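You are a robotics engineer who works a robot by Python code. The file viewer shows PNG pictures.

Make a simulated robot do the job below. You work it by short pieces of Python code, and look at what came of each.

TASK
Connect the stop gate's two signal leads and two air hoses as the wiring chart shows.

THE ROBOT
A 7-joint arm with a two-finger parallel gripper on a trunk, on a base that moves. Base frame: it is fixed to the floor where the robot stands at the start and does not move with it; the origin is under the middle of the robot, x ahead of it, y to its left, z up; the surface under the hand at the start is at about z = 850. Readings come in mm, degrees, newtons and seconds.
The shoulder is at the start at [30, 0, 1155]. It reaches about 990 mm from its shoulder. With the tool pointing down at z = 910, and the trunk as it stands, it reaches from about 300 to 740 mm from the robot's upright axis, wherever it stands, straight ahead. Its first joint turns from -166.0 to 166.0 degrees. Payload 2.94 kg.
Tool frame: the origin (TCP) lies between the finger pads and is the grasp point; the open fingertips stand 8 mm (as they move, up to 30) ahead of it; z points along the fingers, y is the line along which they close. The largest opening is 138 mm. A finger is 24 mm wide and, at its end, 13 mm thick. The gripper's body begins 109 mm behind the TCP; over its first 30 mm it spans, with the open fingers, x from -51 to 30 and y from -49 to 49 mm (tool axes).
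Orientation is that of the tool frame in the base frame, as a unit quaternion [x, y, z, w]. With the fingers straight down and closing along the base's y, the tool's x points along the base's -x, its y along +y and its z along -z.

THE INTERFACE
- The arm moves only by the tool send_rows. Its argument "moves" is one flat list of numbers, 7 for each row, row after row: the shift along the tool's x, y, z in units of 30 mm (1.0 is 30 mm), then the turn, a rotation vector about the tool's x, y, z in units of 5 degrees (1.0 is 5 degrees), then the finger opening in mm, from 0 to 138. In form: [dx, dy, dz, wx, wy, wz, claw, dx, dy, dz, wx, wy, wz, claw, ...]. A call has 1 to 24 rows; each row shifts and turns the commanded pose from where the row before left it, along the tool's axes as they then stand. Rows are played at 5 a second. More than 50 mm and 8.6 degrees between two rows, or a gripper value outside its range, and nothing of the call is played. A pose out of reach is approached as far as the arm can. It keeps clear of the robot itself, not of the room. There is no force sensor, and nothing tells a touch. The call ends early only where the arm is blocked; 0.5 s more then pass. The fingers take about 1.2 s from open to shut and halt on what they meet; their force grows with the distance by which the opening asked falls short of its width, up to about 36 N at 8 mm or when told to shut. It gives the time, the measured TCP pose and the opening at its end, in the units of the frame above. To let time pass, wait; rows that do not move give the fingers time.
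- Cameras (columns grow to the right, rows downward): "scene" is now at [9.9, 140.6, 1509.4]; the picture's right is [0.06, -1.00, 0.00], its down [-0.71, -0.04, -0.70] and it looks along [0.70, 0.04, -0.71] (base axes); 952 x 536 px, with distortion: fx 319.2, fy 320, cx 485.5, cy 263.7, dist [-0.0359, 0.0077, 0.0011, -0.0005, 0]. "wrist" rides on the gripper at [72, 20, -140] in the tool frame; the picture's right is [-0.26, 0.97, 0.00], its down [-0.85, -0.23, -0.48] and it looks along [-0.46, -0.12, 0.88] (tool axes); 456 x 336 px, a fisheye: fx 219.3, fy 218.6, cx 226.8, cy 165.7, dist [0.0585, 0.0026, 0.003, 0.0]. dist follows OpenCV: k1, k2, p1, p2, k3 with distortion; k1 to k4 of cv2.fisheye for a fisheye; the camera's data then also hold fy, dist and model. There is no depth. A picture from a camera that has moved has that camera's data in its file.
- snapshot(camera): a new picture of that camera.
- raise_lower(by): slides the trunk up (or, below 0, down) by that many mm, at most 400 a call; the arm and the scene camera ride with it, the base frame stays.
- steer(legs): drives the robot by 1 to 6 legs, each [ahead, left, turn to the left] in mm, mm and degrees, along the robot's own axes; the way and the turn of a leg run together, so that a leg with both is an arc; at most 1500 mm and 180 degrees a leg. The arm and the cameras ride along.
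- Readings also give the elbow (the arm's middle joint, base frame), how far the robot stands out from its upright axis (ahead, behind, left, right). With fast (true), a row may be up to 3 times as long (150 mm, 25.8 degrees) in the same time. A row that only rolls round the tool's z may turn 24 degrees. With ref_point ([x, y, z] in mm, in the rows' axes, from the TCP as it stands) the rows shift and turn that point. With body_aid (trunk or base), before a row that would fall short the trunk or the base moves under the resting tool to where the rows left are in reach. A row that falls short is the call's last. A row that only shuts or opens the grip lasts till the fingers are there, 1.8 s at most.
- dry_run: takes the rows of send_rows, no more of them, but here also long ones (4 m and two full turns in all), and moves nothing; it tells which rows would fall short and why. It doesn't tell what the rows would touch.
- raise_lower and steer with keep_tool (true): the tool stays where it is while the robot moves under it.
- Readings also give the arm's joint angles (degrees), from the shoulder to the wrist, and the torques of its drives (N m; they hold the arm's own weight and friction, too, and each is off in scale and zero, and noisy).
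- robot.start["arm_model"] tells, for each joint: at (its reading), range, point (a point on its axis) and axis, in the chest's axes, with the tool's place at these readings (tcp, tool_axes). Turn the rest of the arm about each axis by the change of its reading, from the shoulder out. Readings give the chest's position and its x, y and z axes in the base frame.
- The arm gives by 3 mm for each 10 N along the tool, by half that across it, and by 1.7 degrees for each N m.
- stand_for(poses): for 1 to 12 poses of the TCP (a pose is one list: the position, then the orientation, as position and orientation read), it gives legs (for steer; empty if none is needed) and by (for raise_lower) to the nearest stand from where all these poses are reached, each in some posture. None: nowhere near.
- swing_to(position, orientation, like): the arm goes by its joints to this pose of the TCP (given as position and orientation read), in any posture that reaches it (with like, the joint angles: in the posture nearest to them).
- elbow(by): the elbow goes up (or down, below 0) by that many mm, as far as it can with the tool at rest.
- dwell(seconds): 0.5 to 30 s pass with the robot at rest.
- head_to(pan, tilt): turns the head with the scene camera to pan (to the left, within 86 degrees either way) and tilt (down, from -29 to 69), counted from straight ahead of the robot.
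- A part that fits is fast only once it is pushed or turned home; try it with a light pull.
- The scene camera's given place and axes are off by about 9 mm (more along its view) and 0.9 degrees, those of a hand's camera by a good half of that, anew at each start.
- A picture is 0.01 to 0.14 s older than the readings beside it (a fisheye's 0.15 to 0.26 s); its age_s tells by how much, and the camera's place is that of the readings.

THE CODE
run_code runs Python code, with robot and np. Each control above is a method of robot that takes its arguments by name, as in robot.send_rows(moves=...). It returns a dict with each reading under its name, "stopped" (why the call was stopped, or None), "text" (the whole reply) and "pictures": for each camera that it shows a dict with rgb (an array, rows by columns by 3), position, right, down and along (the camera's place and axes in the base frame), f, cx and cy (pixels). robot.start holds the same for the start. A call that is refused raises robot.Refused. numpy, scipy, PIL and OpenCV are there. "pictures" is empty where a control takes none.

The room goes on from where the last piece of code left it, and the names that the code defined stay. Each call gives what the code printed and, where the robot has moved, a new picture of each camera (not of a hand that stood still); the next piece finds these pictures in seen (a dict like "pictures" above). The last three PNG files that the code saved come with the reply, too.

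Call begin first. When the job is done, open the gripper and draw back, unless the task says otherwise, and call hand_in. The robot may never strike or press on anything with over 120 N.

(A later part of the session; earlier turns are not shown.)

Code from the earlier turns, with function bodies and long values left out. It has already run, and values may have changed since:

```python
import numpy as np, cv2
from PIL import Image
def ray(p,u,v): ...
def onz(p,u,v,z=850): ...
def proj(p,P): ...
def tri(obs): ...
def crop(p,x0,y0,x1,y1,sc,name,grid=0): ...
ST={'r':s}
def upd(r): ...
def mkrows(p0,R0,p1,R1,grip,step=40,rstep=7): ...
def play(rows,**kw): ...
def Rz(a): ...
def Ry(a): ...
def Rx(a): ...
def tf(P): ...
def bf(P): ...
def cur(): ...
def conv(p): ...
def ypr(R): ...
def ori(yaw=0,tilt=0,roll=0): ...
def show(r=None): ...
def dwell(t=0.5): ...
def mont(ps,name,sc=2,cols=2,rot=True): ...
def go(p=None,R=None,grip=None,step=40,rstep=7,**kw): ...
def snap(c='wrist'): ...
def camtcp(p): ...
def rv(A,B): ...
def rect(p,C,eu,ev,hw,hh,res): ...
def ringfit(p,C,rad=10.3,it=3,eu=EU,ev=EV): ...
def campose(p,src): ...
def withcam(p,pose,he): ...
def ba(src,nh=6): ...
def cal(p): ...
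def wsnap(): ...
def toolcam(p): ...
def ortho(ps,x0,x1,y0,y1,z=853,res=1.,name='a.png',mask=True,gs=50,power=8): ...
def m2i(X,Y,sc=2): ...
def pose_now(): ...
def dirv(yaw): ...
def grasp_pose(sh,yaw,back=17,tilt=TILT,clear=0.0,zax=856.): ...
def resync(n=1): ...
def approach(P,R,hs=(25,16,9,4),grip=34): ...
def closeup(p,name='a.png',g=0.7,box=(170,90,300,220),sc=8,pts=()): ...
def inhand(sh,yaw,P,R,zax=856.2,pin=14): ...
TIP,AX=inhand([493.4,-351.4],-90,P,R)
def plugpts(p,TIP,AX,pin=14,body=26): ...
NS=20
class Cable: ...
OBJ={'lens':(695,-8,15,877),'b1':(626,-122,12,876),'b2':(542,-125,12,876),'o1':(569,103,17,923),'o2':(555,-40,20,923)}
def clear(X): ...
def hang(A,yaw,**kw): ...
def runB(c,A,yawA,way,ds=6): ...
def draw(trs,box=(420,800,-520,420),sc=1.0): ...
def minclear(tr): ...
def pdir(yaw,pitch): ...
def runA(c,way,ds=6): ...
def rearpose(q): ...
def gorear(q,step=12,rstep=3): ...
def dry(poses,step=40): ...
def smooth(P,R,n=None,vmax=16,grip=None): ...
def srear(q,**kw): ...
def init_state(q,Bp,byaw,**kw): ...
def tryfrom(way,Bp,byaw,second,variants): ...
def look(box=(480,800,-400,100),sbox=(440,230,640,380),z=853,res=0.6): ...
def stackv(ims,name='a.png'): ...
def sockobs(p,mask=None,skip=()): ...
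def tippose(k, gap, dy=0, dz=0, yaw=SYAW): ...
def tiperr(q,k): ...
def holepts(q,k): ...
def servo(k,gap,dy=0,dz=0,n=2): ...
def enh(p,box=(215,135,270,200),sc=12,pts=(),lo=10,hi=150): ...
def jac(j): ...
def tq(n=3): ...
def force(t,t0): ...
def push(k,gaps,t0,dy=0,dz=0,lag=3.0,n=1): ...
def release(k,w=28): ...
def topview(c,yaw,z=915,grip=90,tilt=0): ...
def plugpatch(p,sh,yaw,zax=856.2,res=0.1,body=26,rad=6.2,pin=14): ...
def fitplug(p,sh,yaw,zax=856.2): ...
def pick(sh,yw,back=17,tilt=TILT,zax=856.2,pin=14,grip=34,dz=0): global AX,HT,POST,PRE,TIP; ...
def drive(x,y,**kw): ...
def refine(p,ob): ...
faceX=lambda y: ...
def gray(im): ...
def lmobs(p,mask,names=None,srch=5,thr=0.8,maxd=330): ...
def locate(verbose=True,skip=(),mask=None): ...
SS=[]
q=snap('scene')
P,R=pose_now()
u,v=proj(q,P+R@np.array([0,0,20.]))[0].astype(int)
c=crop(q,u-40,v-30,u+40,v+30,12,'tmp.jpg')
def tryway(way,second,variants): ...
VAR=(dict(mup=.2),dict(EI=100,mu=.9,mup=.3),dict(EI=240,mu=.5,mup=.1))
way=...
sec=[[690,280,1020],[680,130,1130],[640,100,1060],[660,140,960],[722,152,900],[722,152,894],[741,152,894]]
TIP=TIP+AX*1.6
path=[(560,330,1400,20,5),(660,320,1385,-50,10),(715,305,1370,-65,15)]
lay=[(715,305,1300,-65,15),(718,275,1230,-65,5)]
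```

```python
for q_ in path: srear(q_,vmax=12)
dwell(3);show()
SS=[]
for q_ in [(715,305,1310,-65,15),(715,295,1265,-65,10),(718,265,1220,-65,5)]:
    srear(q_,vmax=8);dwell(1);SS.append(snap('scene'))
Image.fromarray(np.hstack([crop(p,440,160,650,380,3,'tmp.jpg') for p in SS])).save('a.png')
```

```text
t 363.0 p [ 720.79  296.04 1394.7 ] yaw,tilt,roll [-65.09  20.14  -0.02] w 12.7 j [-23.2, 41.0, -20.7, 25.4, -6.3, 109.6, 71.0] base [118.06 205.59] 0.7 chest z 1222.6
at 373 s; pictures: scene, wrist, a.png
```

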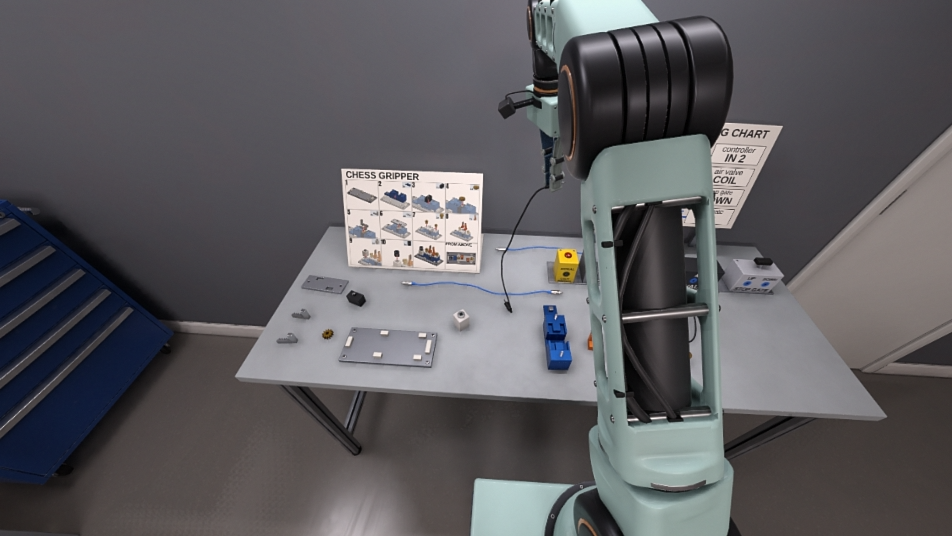

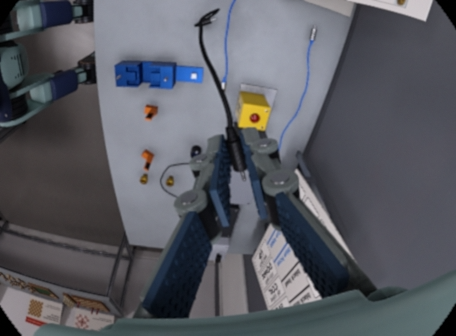

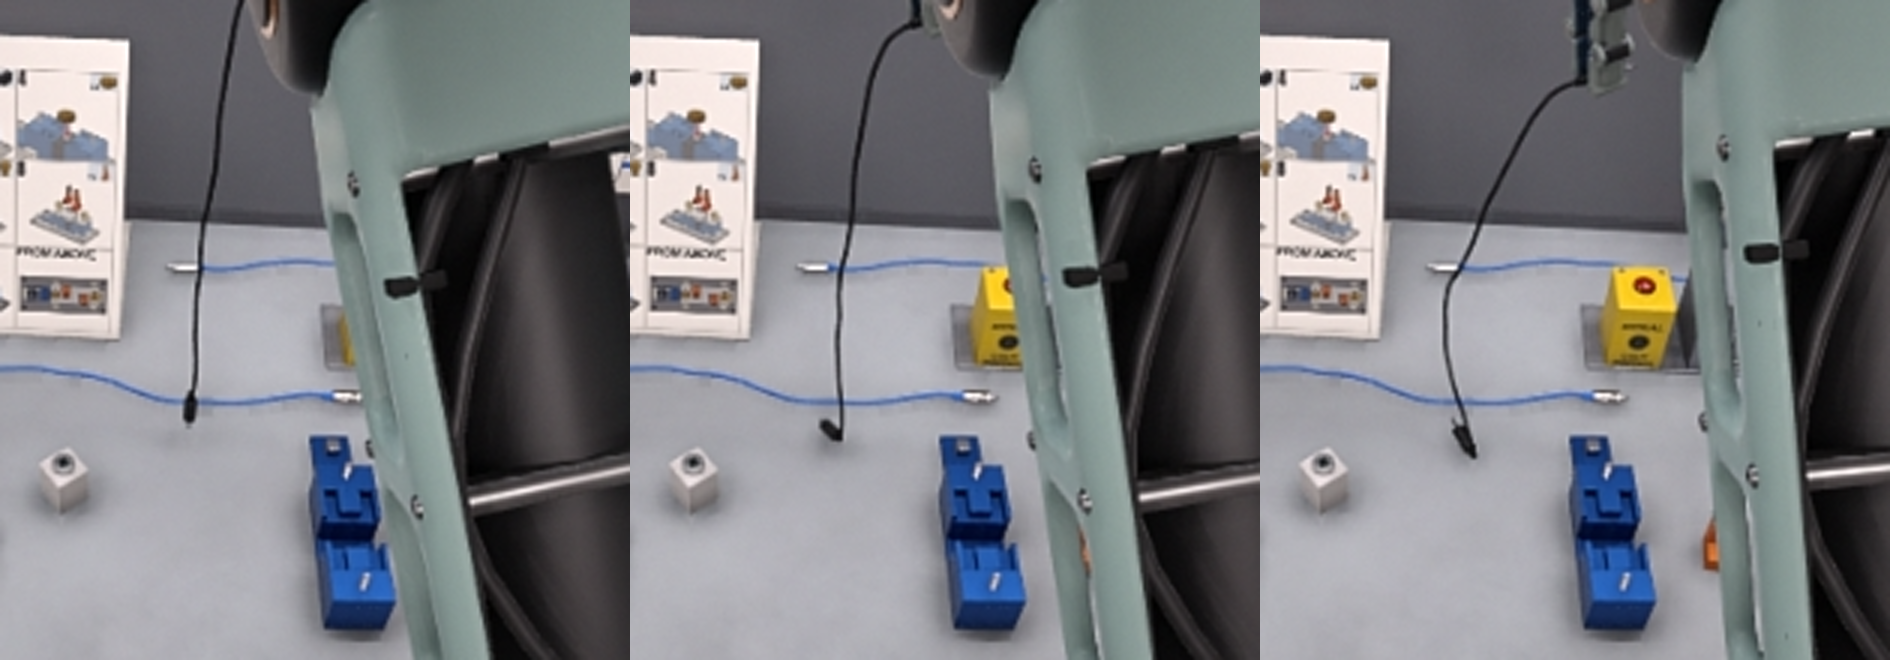

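```python
ims=[]
for q_ in [(722,185,1160,-60,0),(724,115,1080,-55,0)]:
    srear(q_,vmax=8);dwell();ims.append(look(box=(500,820,-40,460),sbox=(450,230,660,380)))
stackv(ims)
```

```text
at 383 s; pictures: scene, wrist, a.png
```

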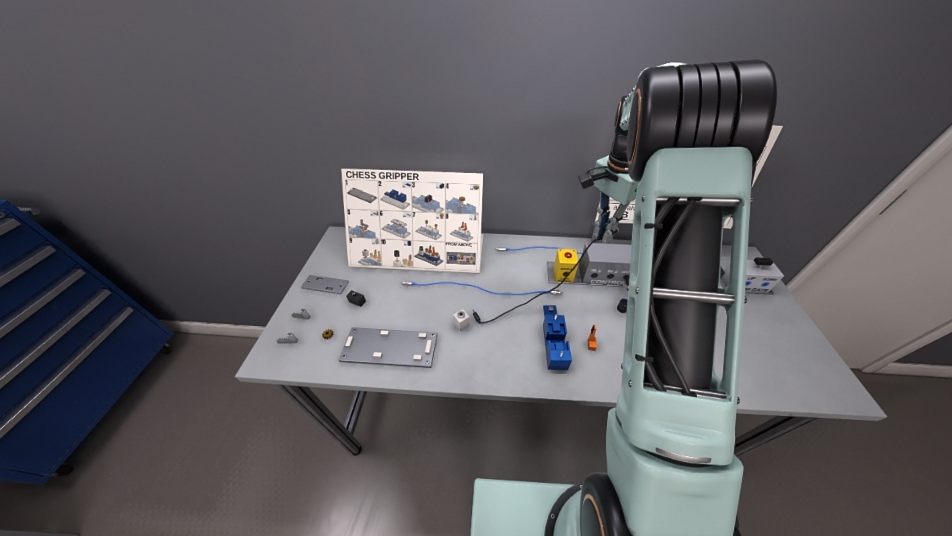

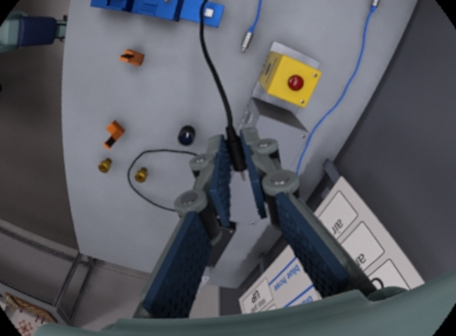

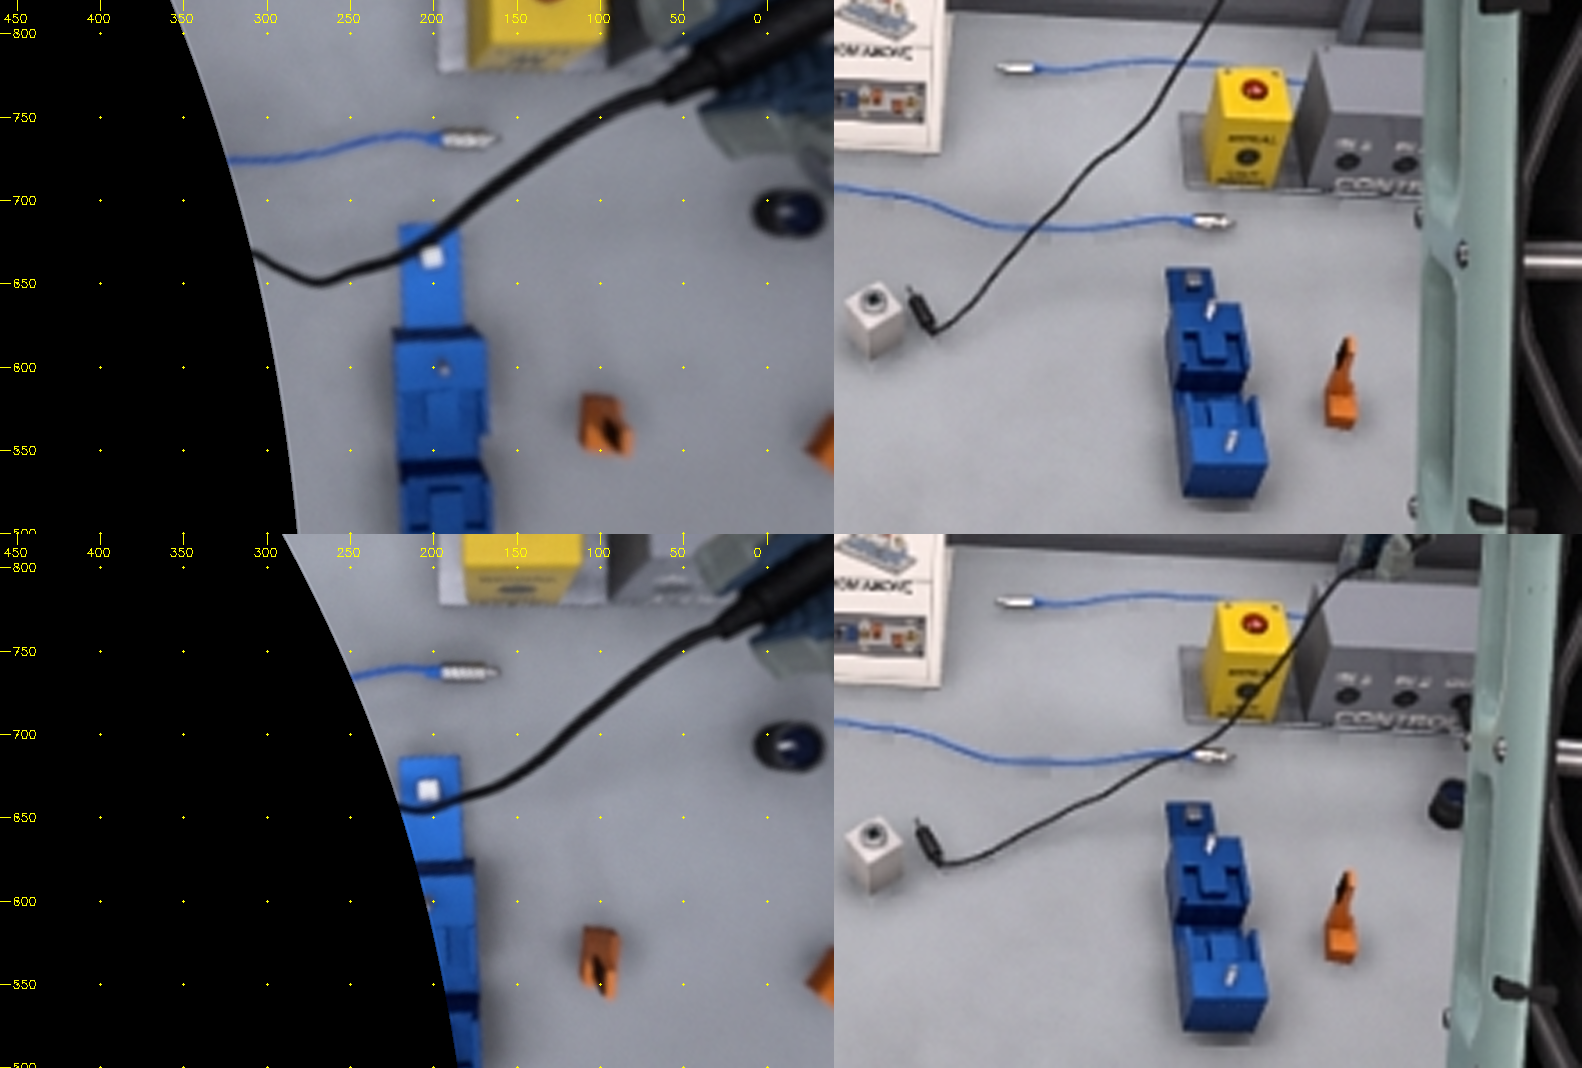

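```python
ims=[]
for q_ in [(728,45,1030,-40,0),(722,24,965,-20,0)]:
    srear(q_,vmax=8);dwell();ims.append(look(box=(500,820,-40,460),sbox=(450,230,660,380)))
stackv(ims)
```

```text
at 390 s; pictures: scene, wrist, a.png
```

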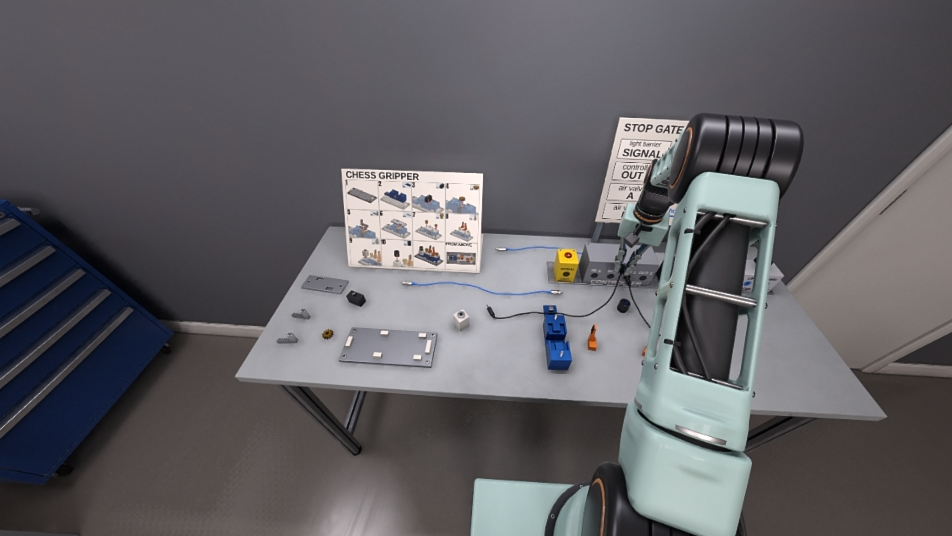

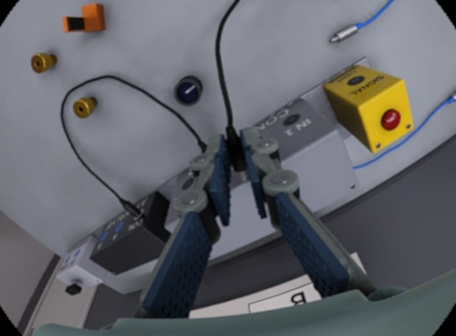

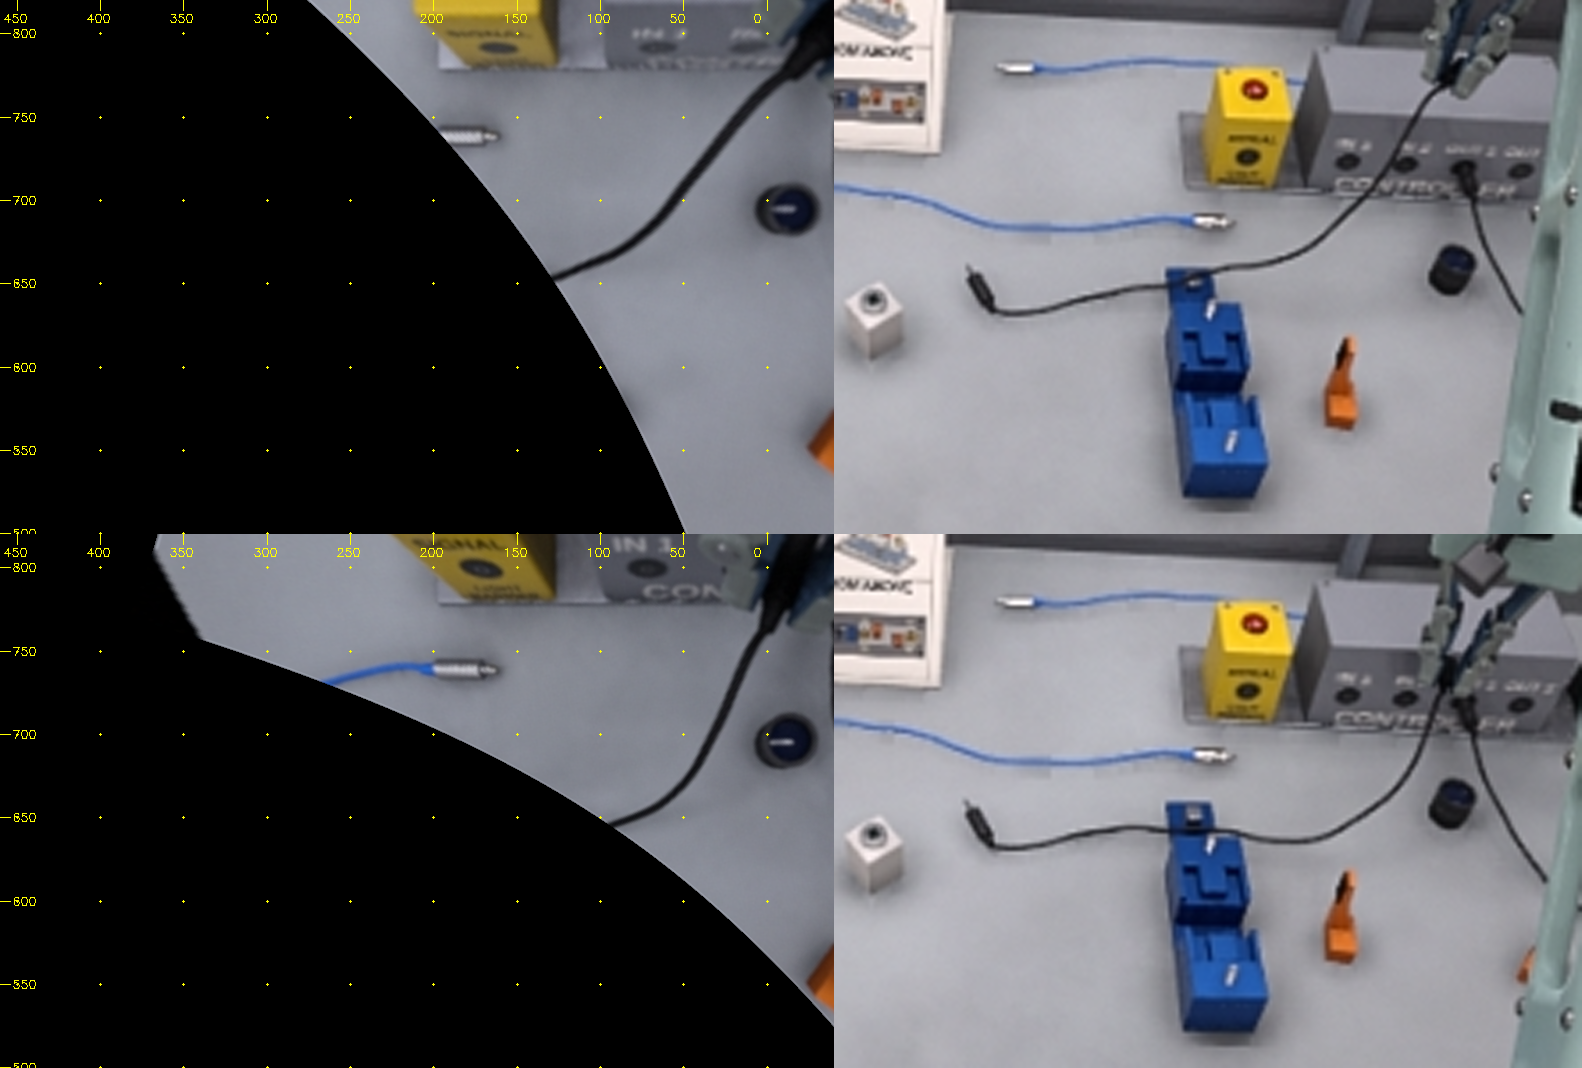

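```python
srear((716,22,915,0,0),vmax=6)
smooth(*tippose('IN2',10),vmax=5);dwell()
q1=servo('IN2',3)
Image.fromarray(np.hstack([enh(POST,pts=plugpts(q1,TIP,AX)),enh(q1,pts=plugpts(q1,TIP,AX)+holepts(q1,'IN2'))])).save('b.png')
ST['cmd']=q1['pose'];go(*tippose('IN2',2,0,.4));T0=tq()
q=push('IN2',[0.5,-1,-2.5,-4,-6],T0,dz=.4,lag=2.2)
```

```text
locate ['SIG', 'OUT2', 'A', 'B', 'lSIG', 'lOUT2', 'lCOIL', 'lA', 'n5'] corr [-0.64  0.32 -0.82 -0.09 -0.01  0.09] rms 0.11
tip err [-2.85 -0.1  -0.01] [ 0.37  4.82 -0.07] [-0.08, -23.06, 0.34, -7.0, 0.03, -0.22, -0.07]
cmd -0.5 tip [-0.67 -0.11  0.13] ypr [ 0.37  4.75 -0.05] F [ 0.   0.1 -0. ] w 12.7
cmd 1 tip [ 1.07 -0.09  0.23] ypr [ 0.36  4.79 -0.06] F [-0.2  0.1  0.3] w 12.7
cmd 2.5 tip [2.53 0.16 0.41] ypr [ 0.4   4.77 -0.05] F [ 0.6 -0.5  0.4] w 12.7
cmd 4 tip [3.51 0.21 0.44] ypr [ 0.36  4.64 -0.07] F [ 2.6 -0.3 -0.6] w 12.7
cmd 6 tip [4.8  0.16 0.43] ypr [0.32 4.75 0.01] F [ 4.5 -0.  -0.2] w 12.7
at 404 s; pictures: scene, wrist, b.png, a.png
```

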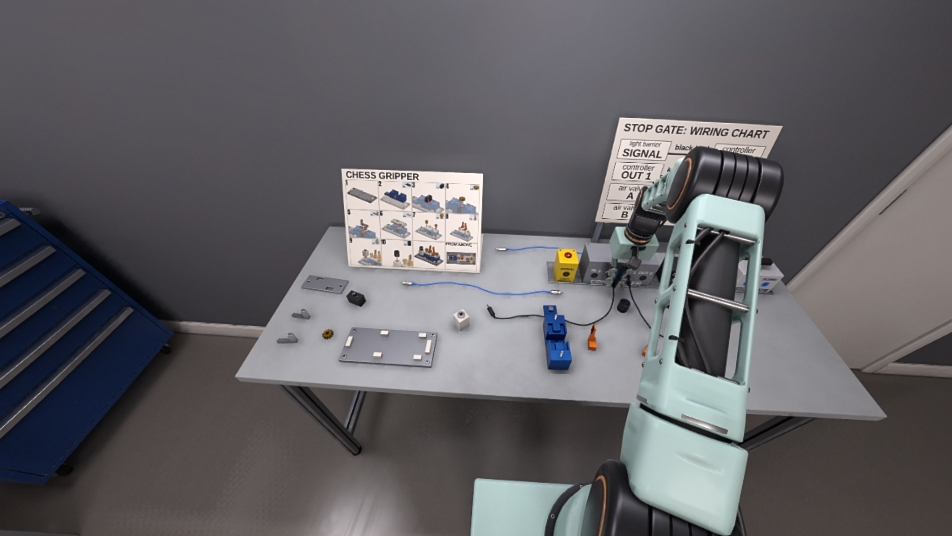

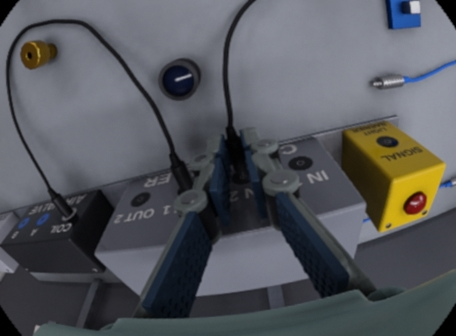

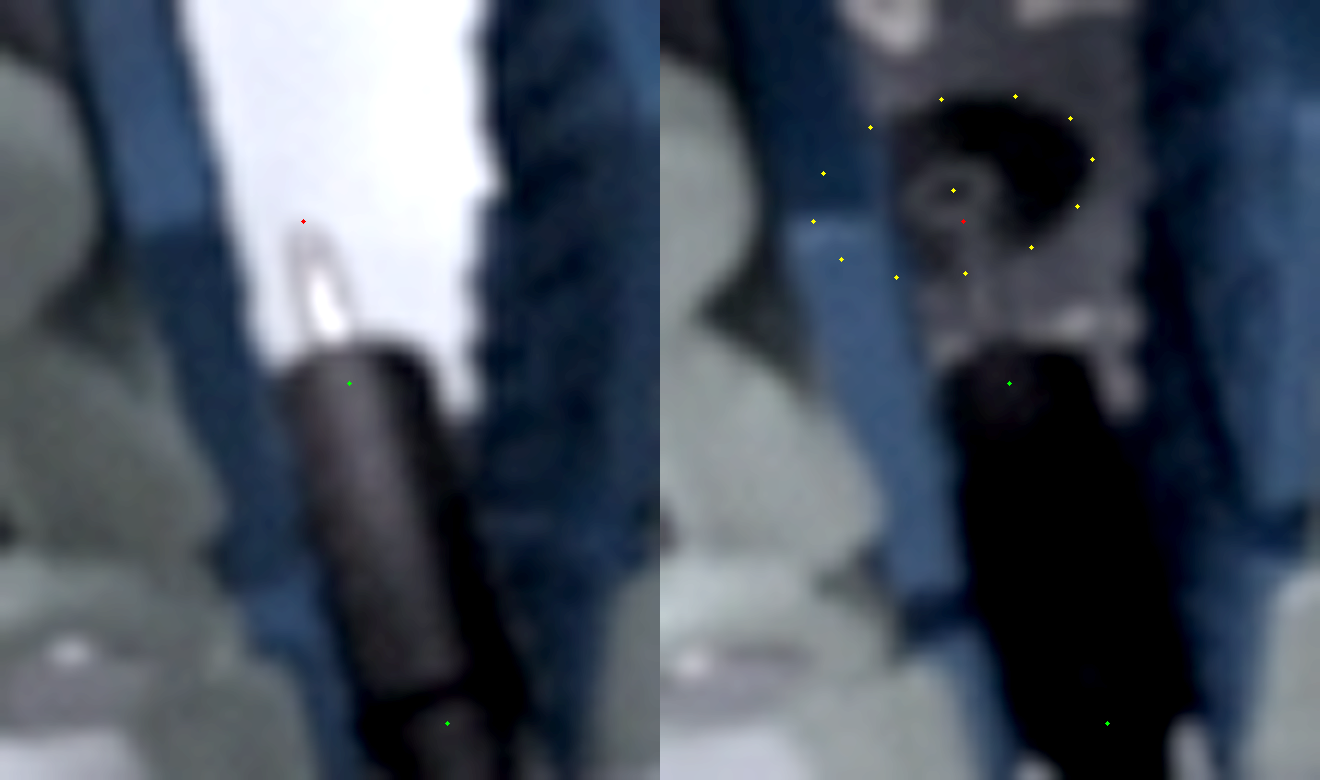

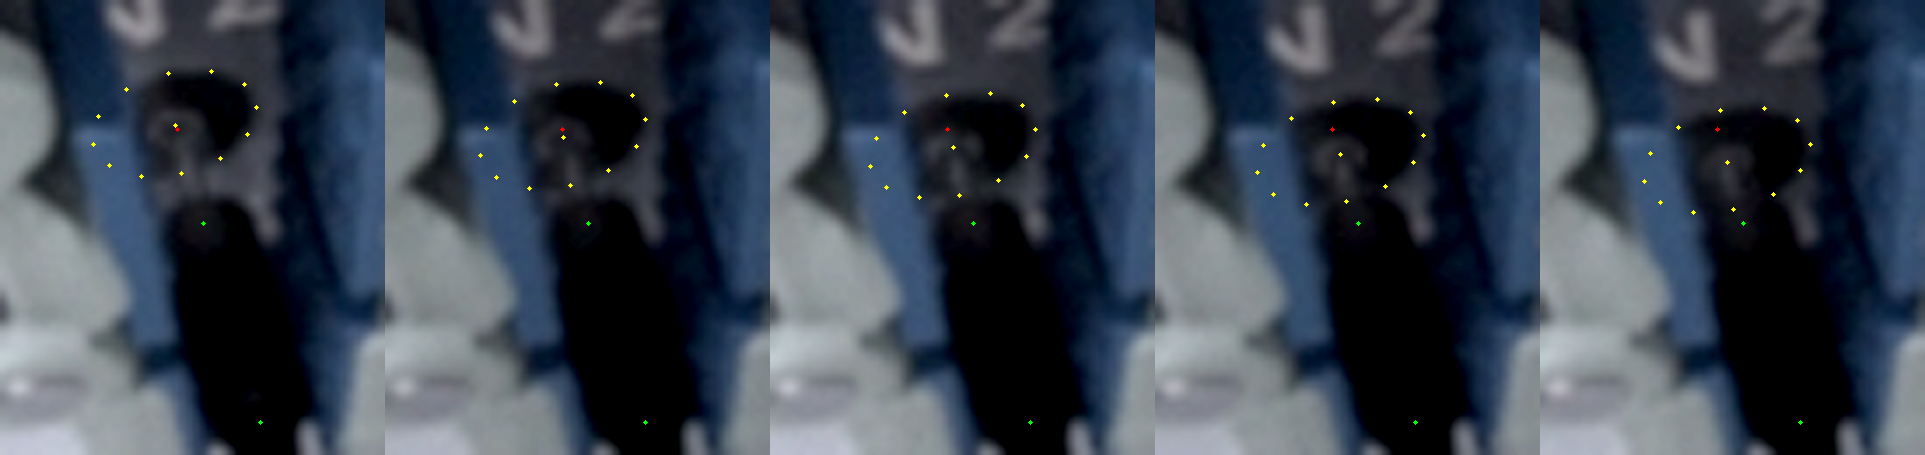

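```python
q=push('IN2',[-9,-12,-14,-16,-18,-20,-22],T0,dz=.4,lag=7.5,n=1)
e=tiperr(q,'IN2')[0][0]
if e>13.5: q=push('IN2',[-e-.7,-e+2.3,-e-4,-e-.5],T0,dz=.4,lag=9,n=1)
```

```text
cmd 9 tip [7.31 0.19 0.47] ypr [0.4  4.87 0.08] F [ 3.5 -1.2 -0.2] w 12.7
cmd 12 tip [8.29 0.17 0.44] ypr [0.42 4.71 0.12] F [ 6.9 -1.6 -0.9] w 12.7
cmd 14 tip [9.12 0.17 0.44] ypr [0.43 4.52 0.15] F [ 9.4 -1.8 -0.7] w 12.7
cmd 16 tip [9.75 0.17 0.42] ypr [0.33 4.39 0.07] F [11.5 -1.2 -1.1] w 12.7
cmd 18 tip [12.48  0.15  0.46] ypr [0.41 4.44 0.18] F [ 9.6 -1.4 -0.8] w 12.7
cmd 20 tip [14.05  0.16  0.45] ypr [0.41 4.55 0.18] F [11.  -2.  -2.8] w 12.7
cmd 22 tip [14.09  0.17  0.34] ypr [0.37 4.21 0.2 ] F [14.8 -2.2 -2.3] w 12.7
held back
cmd 14.789670981040967 tip [14.1   0.17  0.45] ypr [ 0.32  5.01 -0.  ] F [ 0.7 -0.3  1.5] w 12.7
cmd 11.789670981040967 tip [14.05  0.16  0.53] ypr [ 0.35  5.47 -0.02] F [-6.   0.3  1.8] w 12.7
cmd 18.089670981040967 tip [14.03  0.19  0.44] ypr [0.43 4.72 0.15] F [ 5.7 -2.2 -0.8] w 12.7
cmd 14.589670981040967 tip [14.03  0.19  0.43] ypr [0.36 4.96 0.  ] F [ 0.5 -0.3  1.1] w 12.7
at 417 s; pictures: scene, wrist, a.png
```

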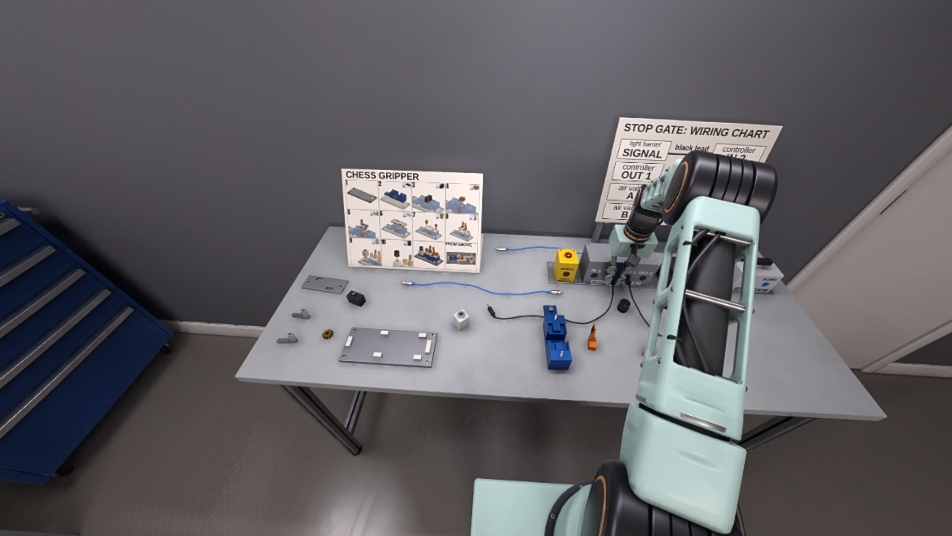

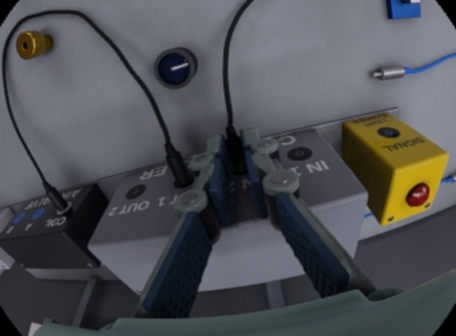

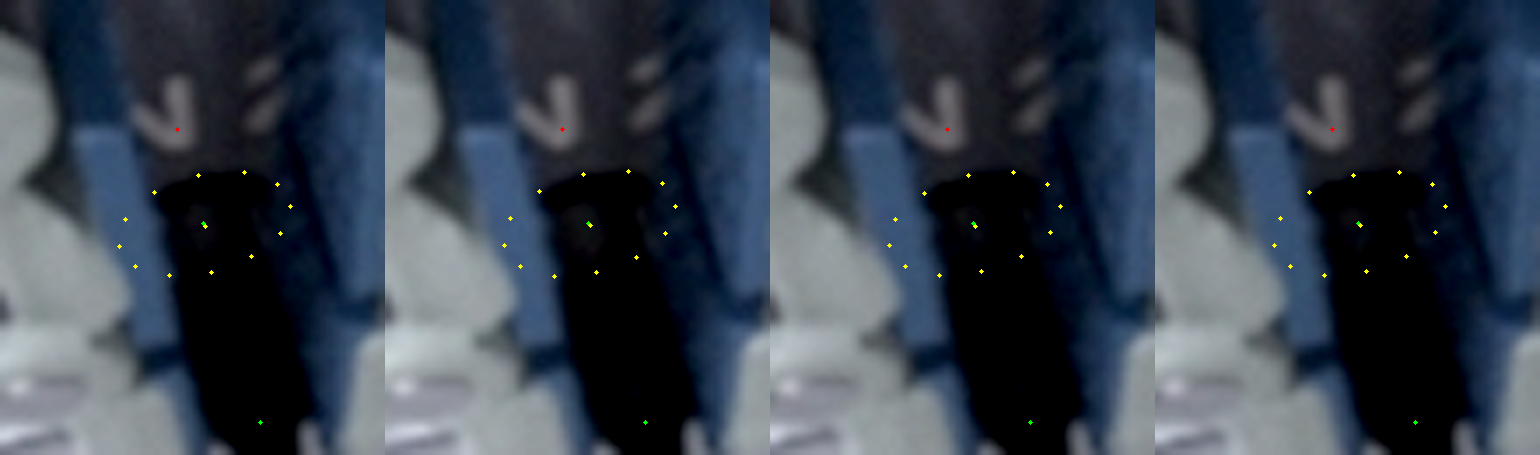

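```python
release('IN2',24)
go([700,120,1040],ori(0,-8),grip=138);dwell();pa=wsnap()
go([690,330,1000],ori(20,0),grip=90);dwell()
p=topview([650,365],25,z=935);show()
ortho([pa,p],520,800,-40,480,z=856,res=0.4,gs=20,name='b.png')
```

```text
t 425.4 p [711.99 381.2  937.7 ] yaw,tilt,roll [25.12 -0.22  0.07] w 90.0 j [-12.5, 52.9, 6.6, 78.6, -6.8, 49.1, -3.8] base [118.06 205.59] 0.7 chest z 1223.5
at 425 s; pictures: scene, wrist, b.png
```

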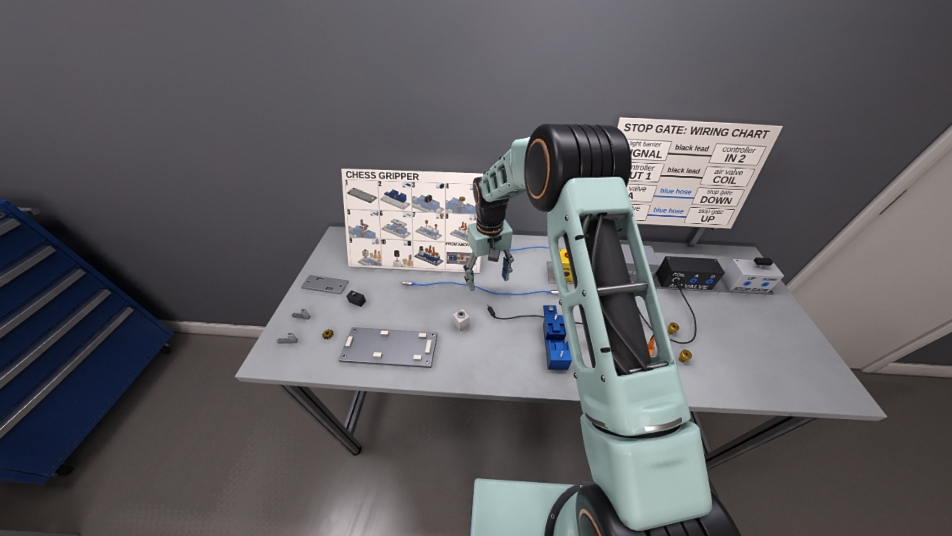

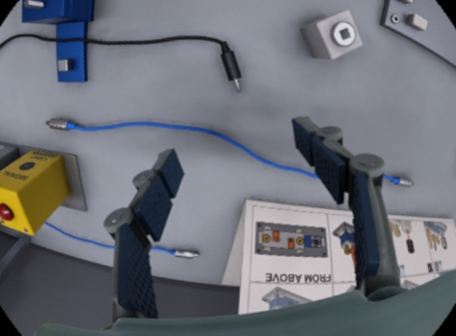

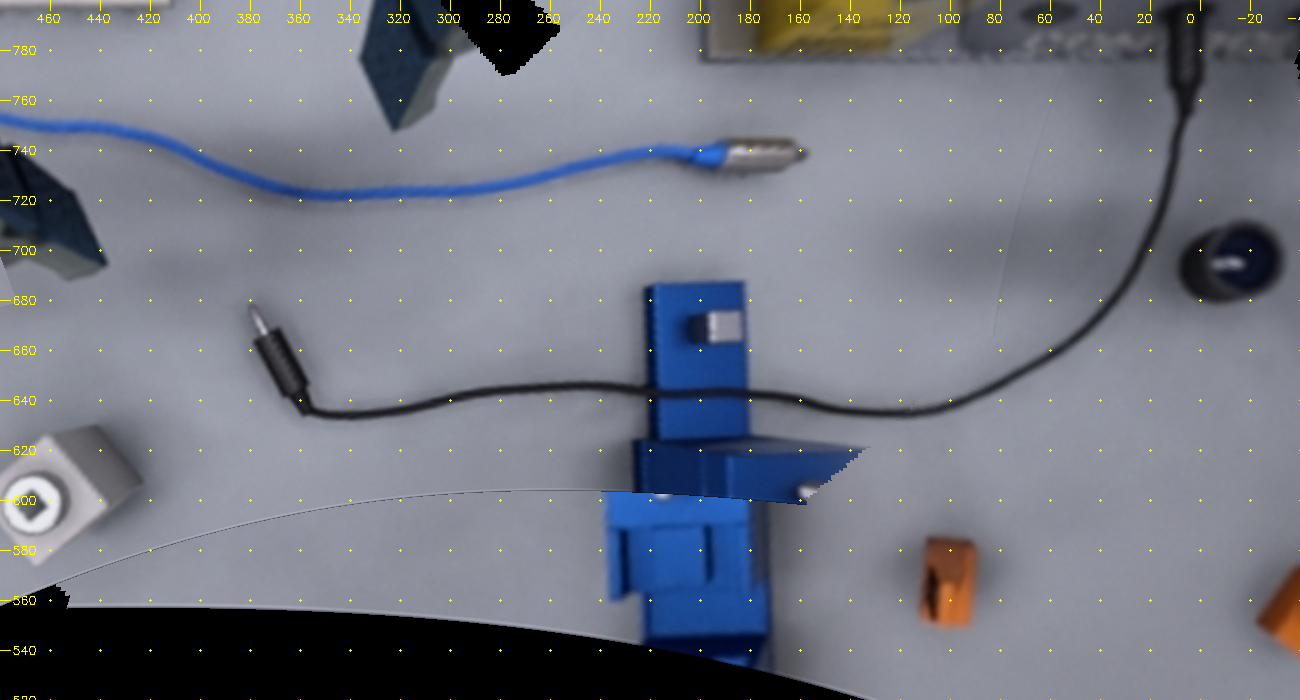

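```python
sh,yw=fitplug(p,[666,374],28);print(sh,yw)
def frompts(pts,**kw):
    pts=np.array(pts,float);d=np.r_[0,np.cumsum(np.linalg.norm(np.diff(pts,axis=0),axis=1))];print('len',d[-1]) if not kw.get('EI') else None
    t=np.linspace(0,d[-1],NS+1);X=np.stack([np.interp(t,d,pts[:,i]) for i in range(3)],1)
    return Cable(np.vstack([X,X[-1]+[24,0,0]]),**kw)
pts=[(742,21,894),(710,24,888),(680,40,872),(658,62,860),(636,110,853),(642,170,860),(643,220,860),(645,260,854),(634,340,852),(635,357,855)]
ims=[]
for sec in ([(635,357,855),(645,340,900),(680,260,1030),(690,140,1130),(690,70,1130),(660,70,1050),(680,120,960),(722,152,900),(722,152,894),(741,152,894)],
            [(635,357,855),(645,340,900),(700,260,1030),(720,140,1130),(720,90,1130),(710,100,1030),(715,130,950),(722,152,900),(722,152,894),(741,152,894)]):
    trs=[]
    for kw in VAR:
        c=frompts(pts,**kw);tr=runB(c,(742,21,894),0,sec,8);print({k:v for k,v in minclear(tr[30::2]).items() if v<40});trs.append((tr,(0,150,0)))
    ims.append(draw(trs,box=(500,800,-80,380),sc=2))
Image.fromarray(np.hstack(ims)).save('b.png')
pick(sh,yw,dz=0.7)
```

```text
[666.39 373.66] 28.32271428510235
len 406.1625157268108
{'lens': 14, 'o1': 0, 'blue': -2, 'blue2': -2, 'dev': -2}
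{'lens': 15, 'o1': 16, 'blue': 2, 'blue2': -2, 'dev': -2}
{'lens': 14, 'o1': -2, 'blue': 0, 'blue2': 4, 'dev': -2}
len 406.1625157268108
{'lens': 17, 'blue': 23, 'blue2': -2, 'dev': -2}
{'lens': 19, 'blue': 37, 'blue2': 4, 'dev': -2}
{'lens': 17, 'o1': 12, 'blue': -2, 'blue2': -2, 'dev': -2}
offset [-1.33 -0.83  1.81] [ 0.35  0.17 -0.02] sd [0.42 0.36 0.51]
F [-0.   0.4 -1.1]
F [-0.6  0.5 -1.3] [1.31 0.12 1.62]
t 435.8 p [649.87 364.76 879.1 ] yaw,tilt,roll [28.43  5.29 -0.21] w 12.8 j [-11.9, 49.3, 6.1, 99.9, -8.5, 26.1, -4.8] base [118.06 205.59] 0.7 chest z 1223.5
[-30.88  -0.45  25.23] [-1.    0.    0.09]
at 437 s; pictures: scene, wrist, b.png, a.png
```

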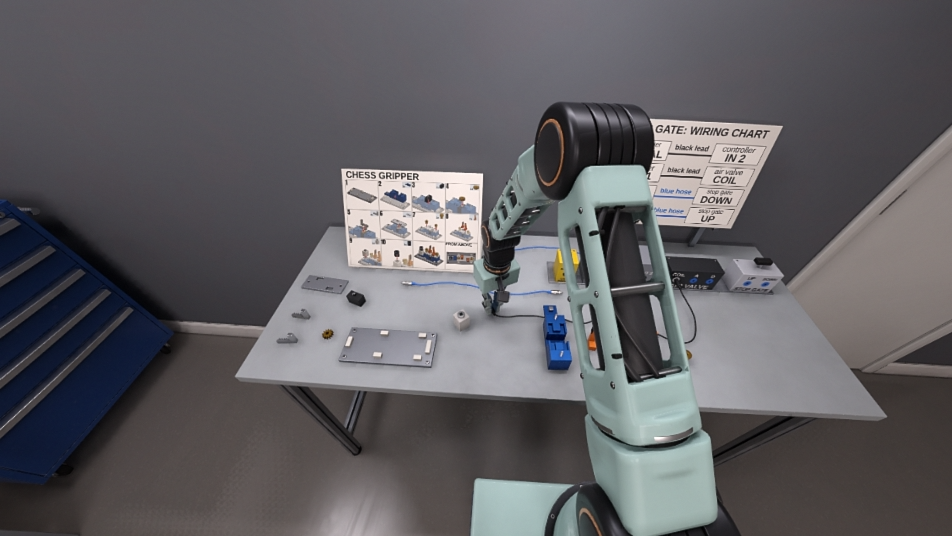

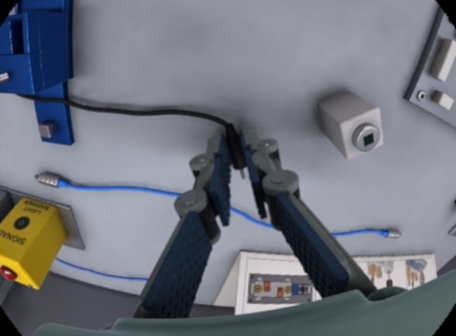

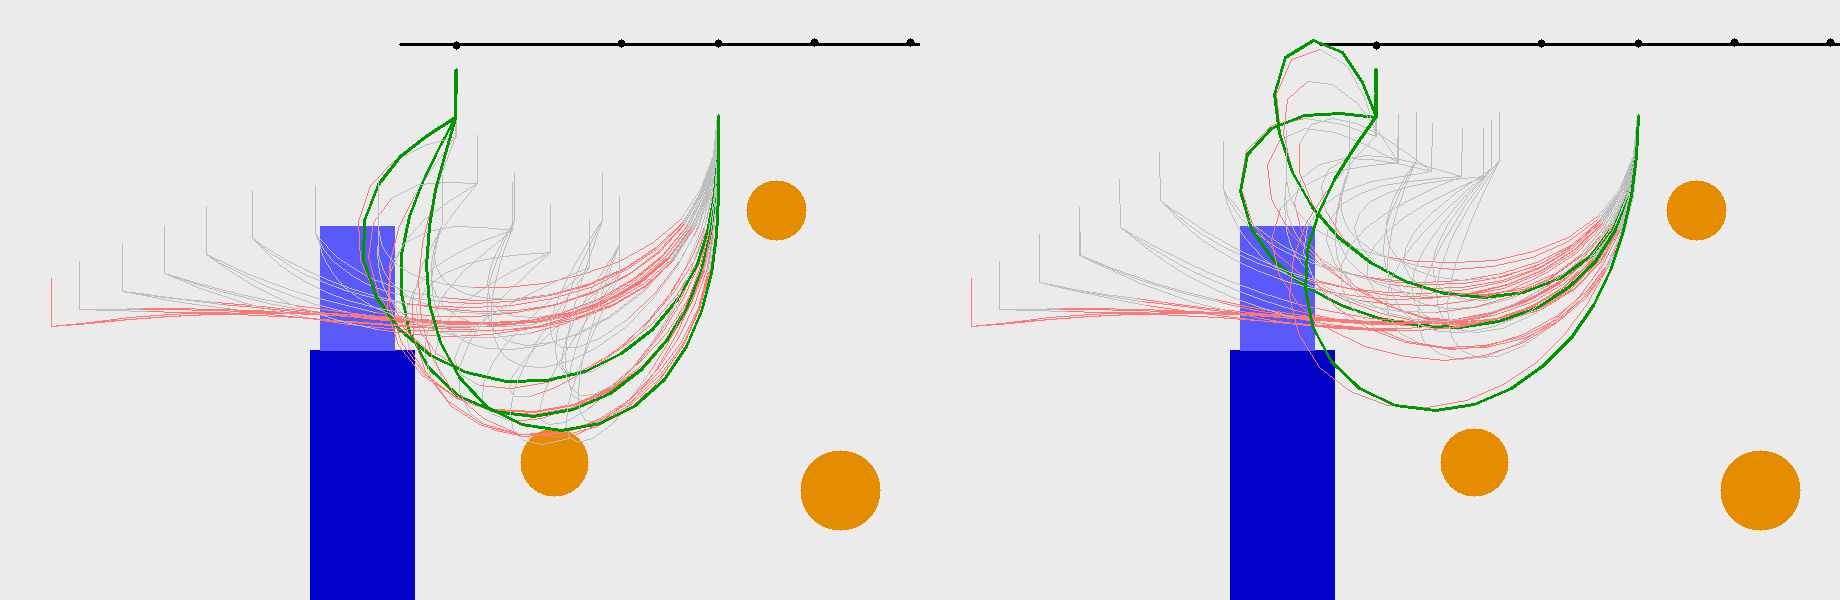

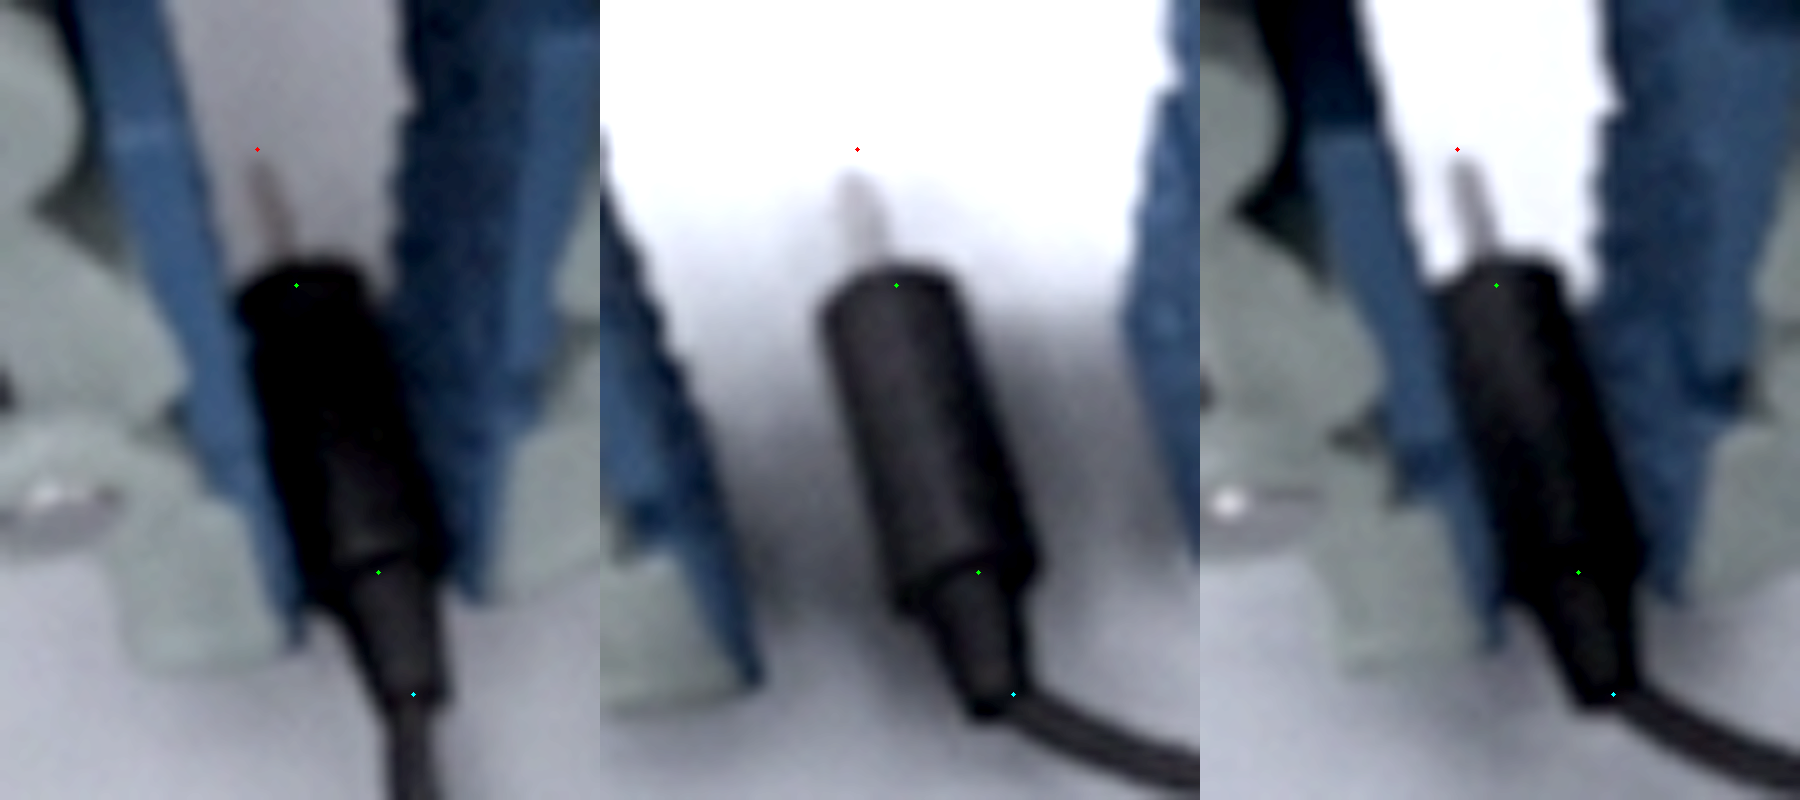

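```python
ims=[]
srear((645,340,900,20,0),vmax=8)
for q_ in [(680,260,1030,10,0),(690,140,1130,0,0),(680,90,1100,0,0)]:
    srear(q_,vmax=10);dwell();ims.append(look(box=(520,800,-60,340),sbox=(500,230,660,370)))
stackv(ims)
```

```text
at 452 s; pictures: scene, wrist, a.png
```

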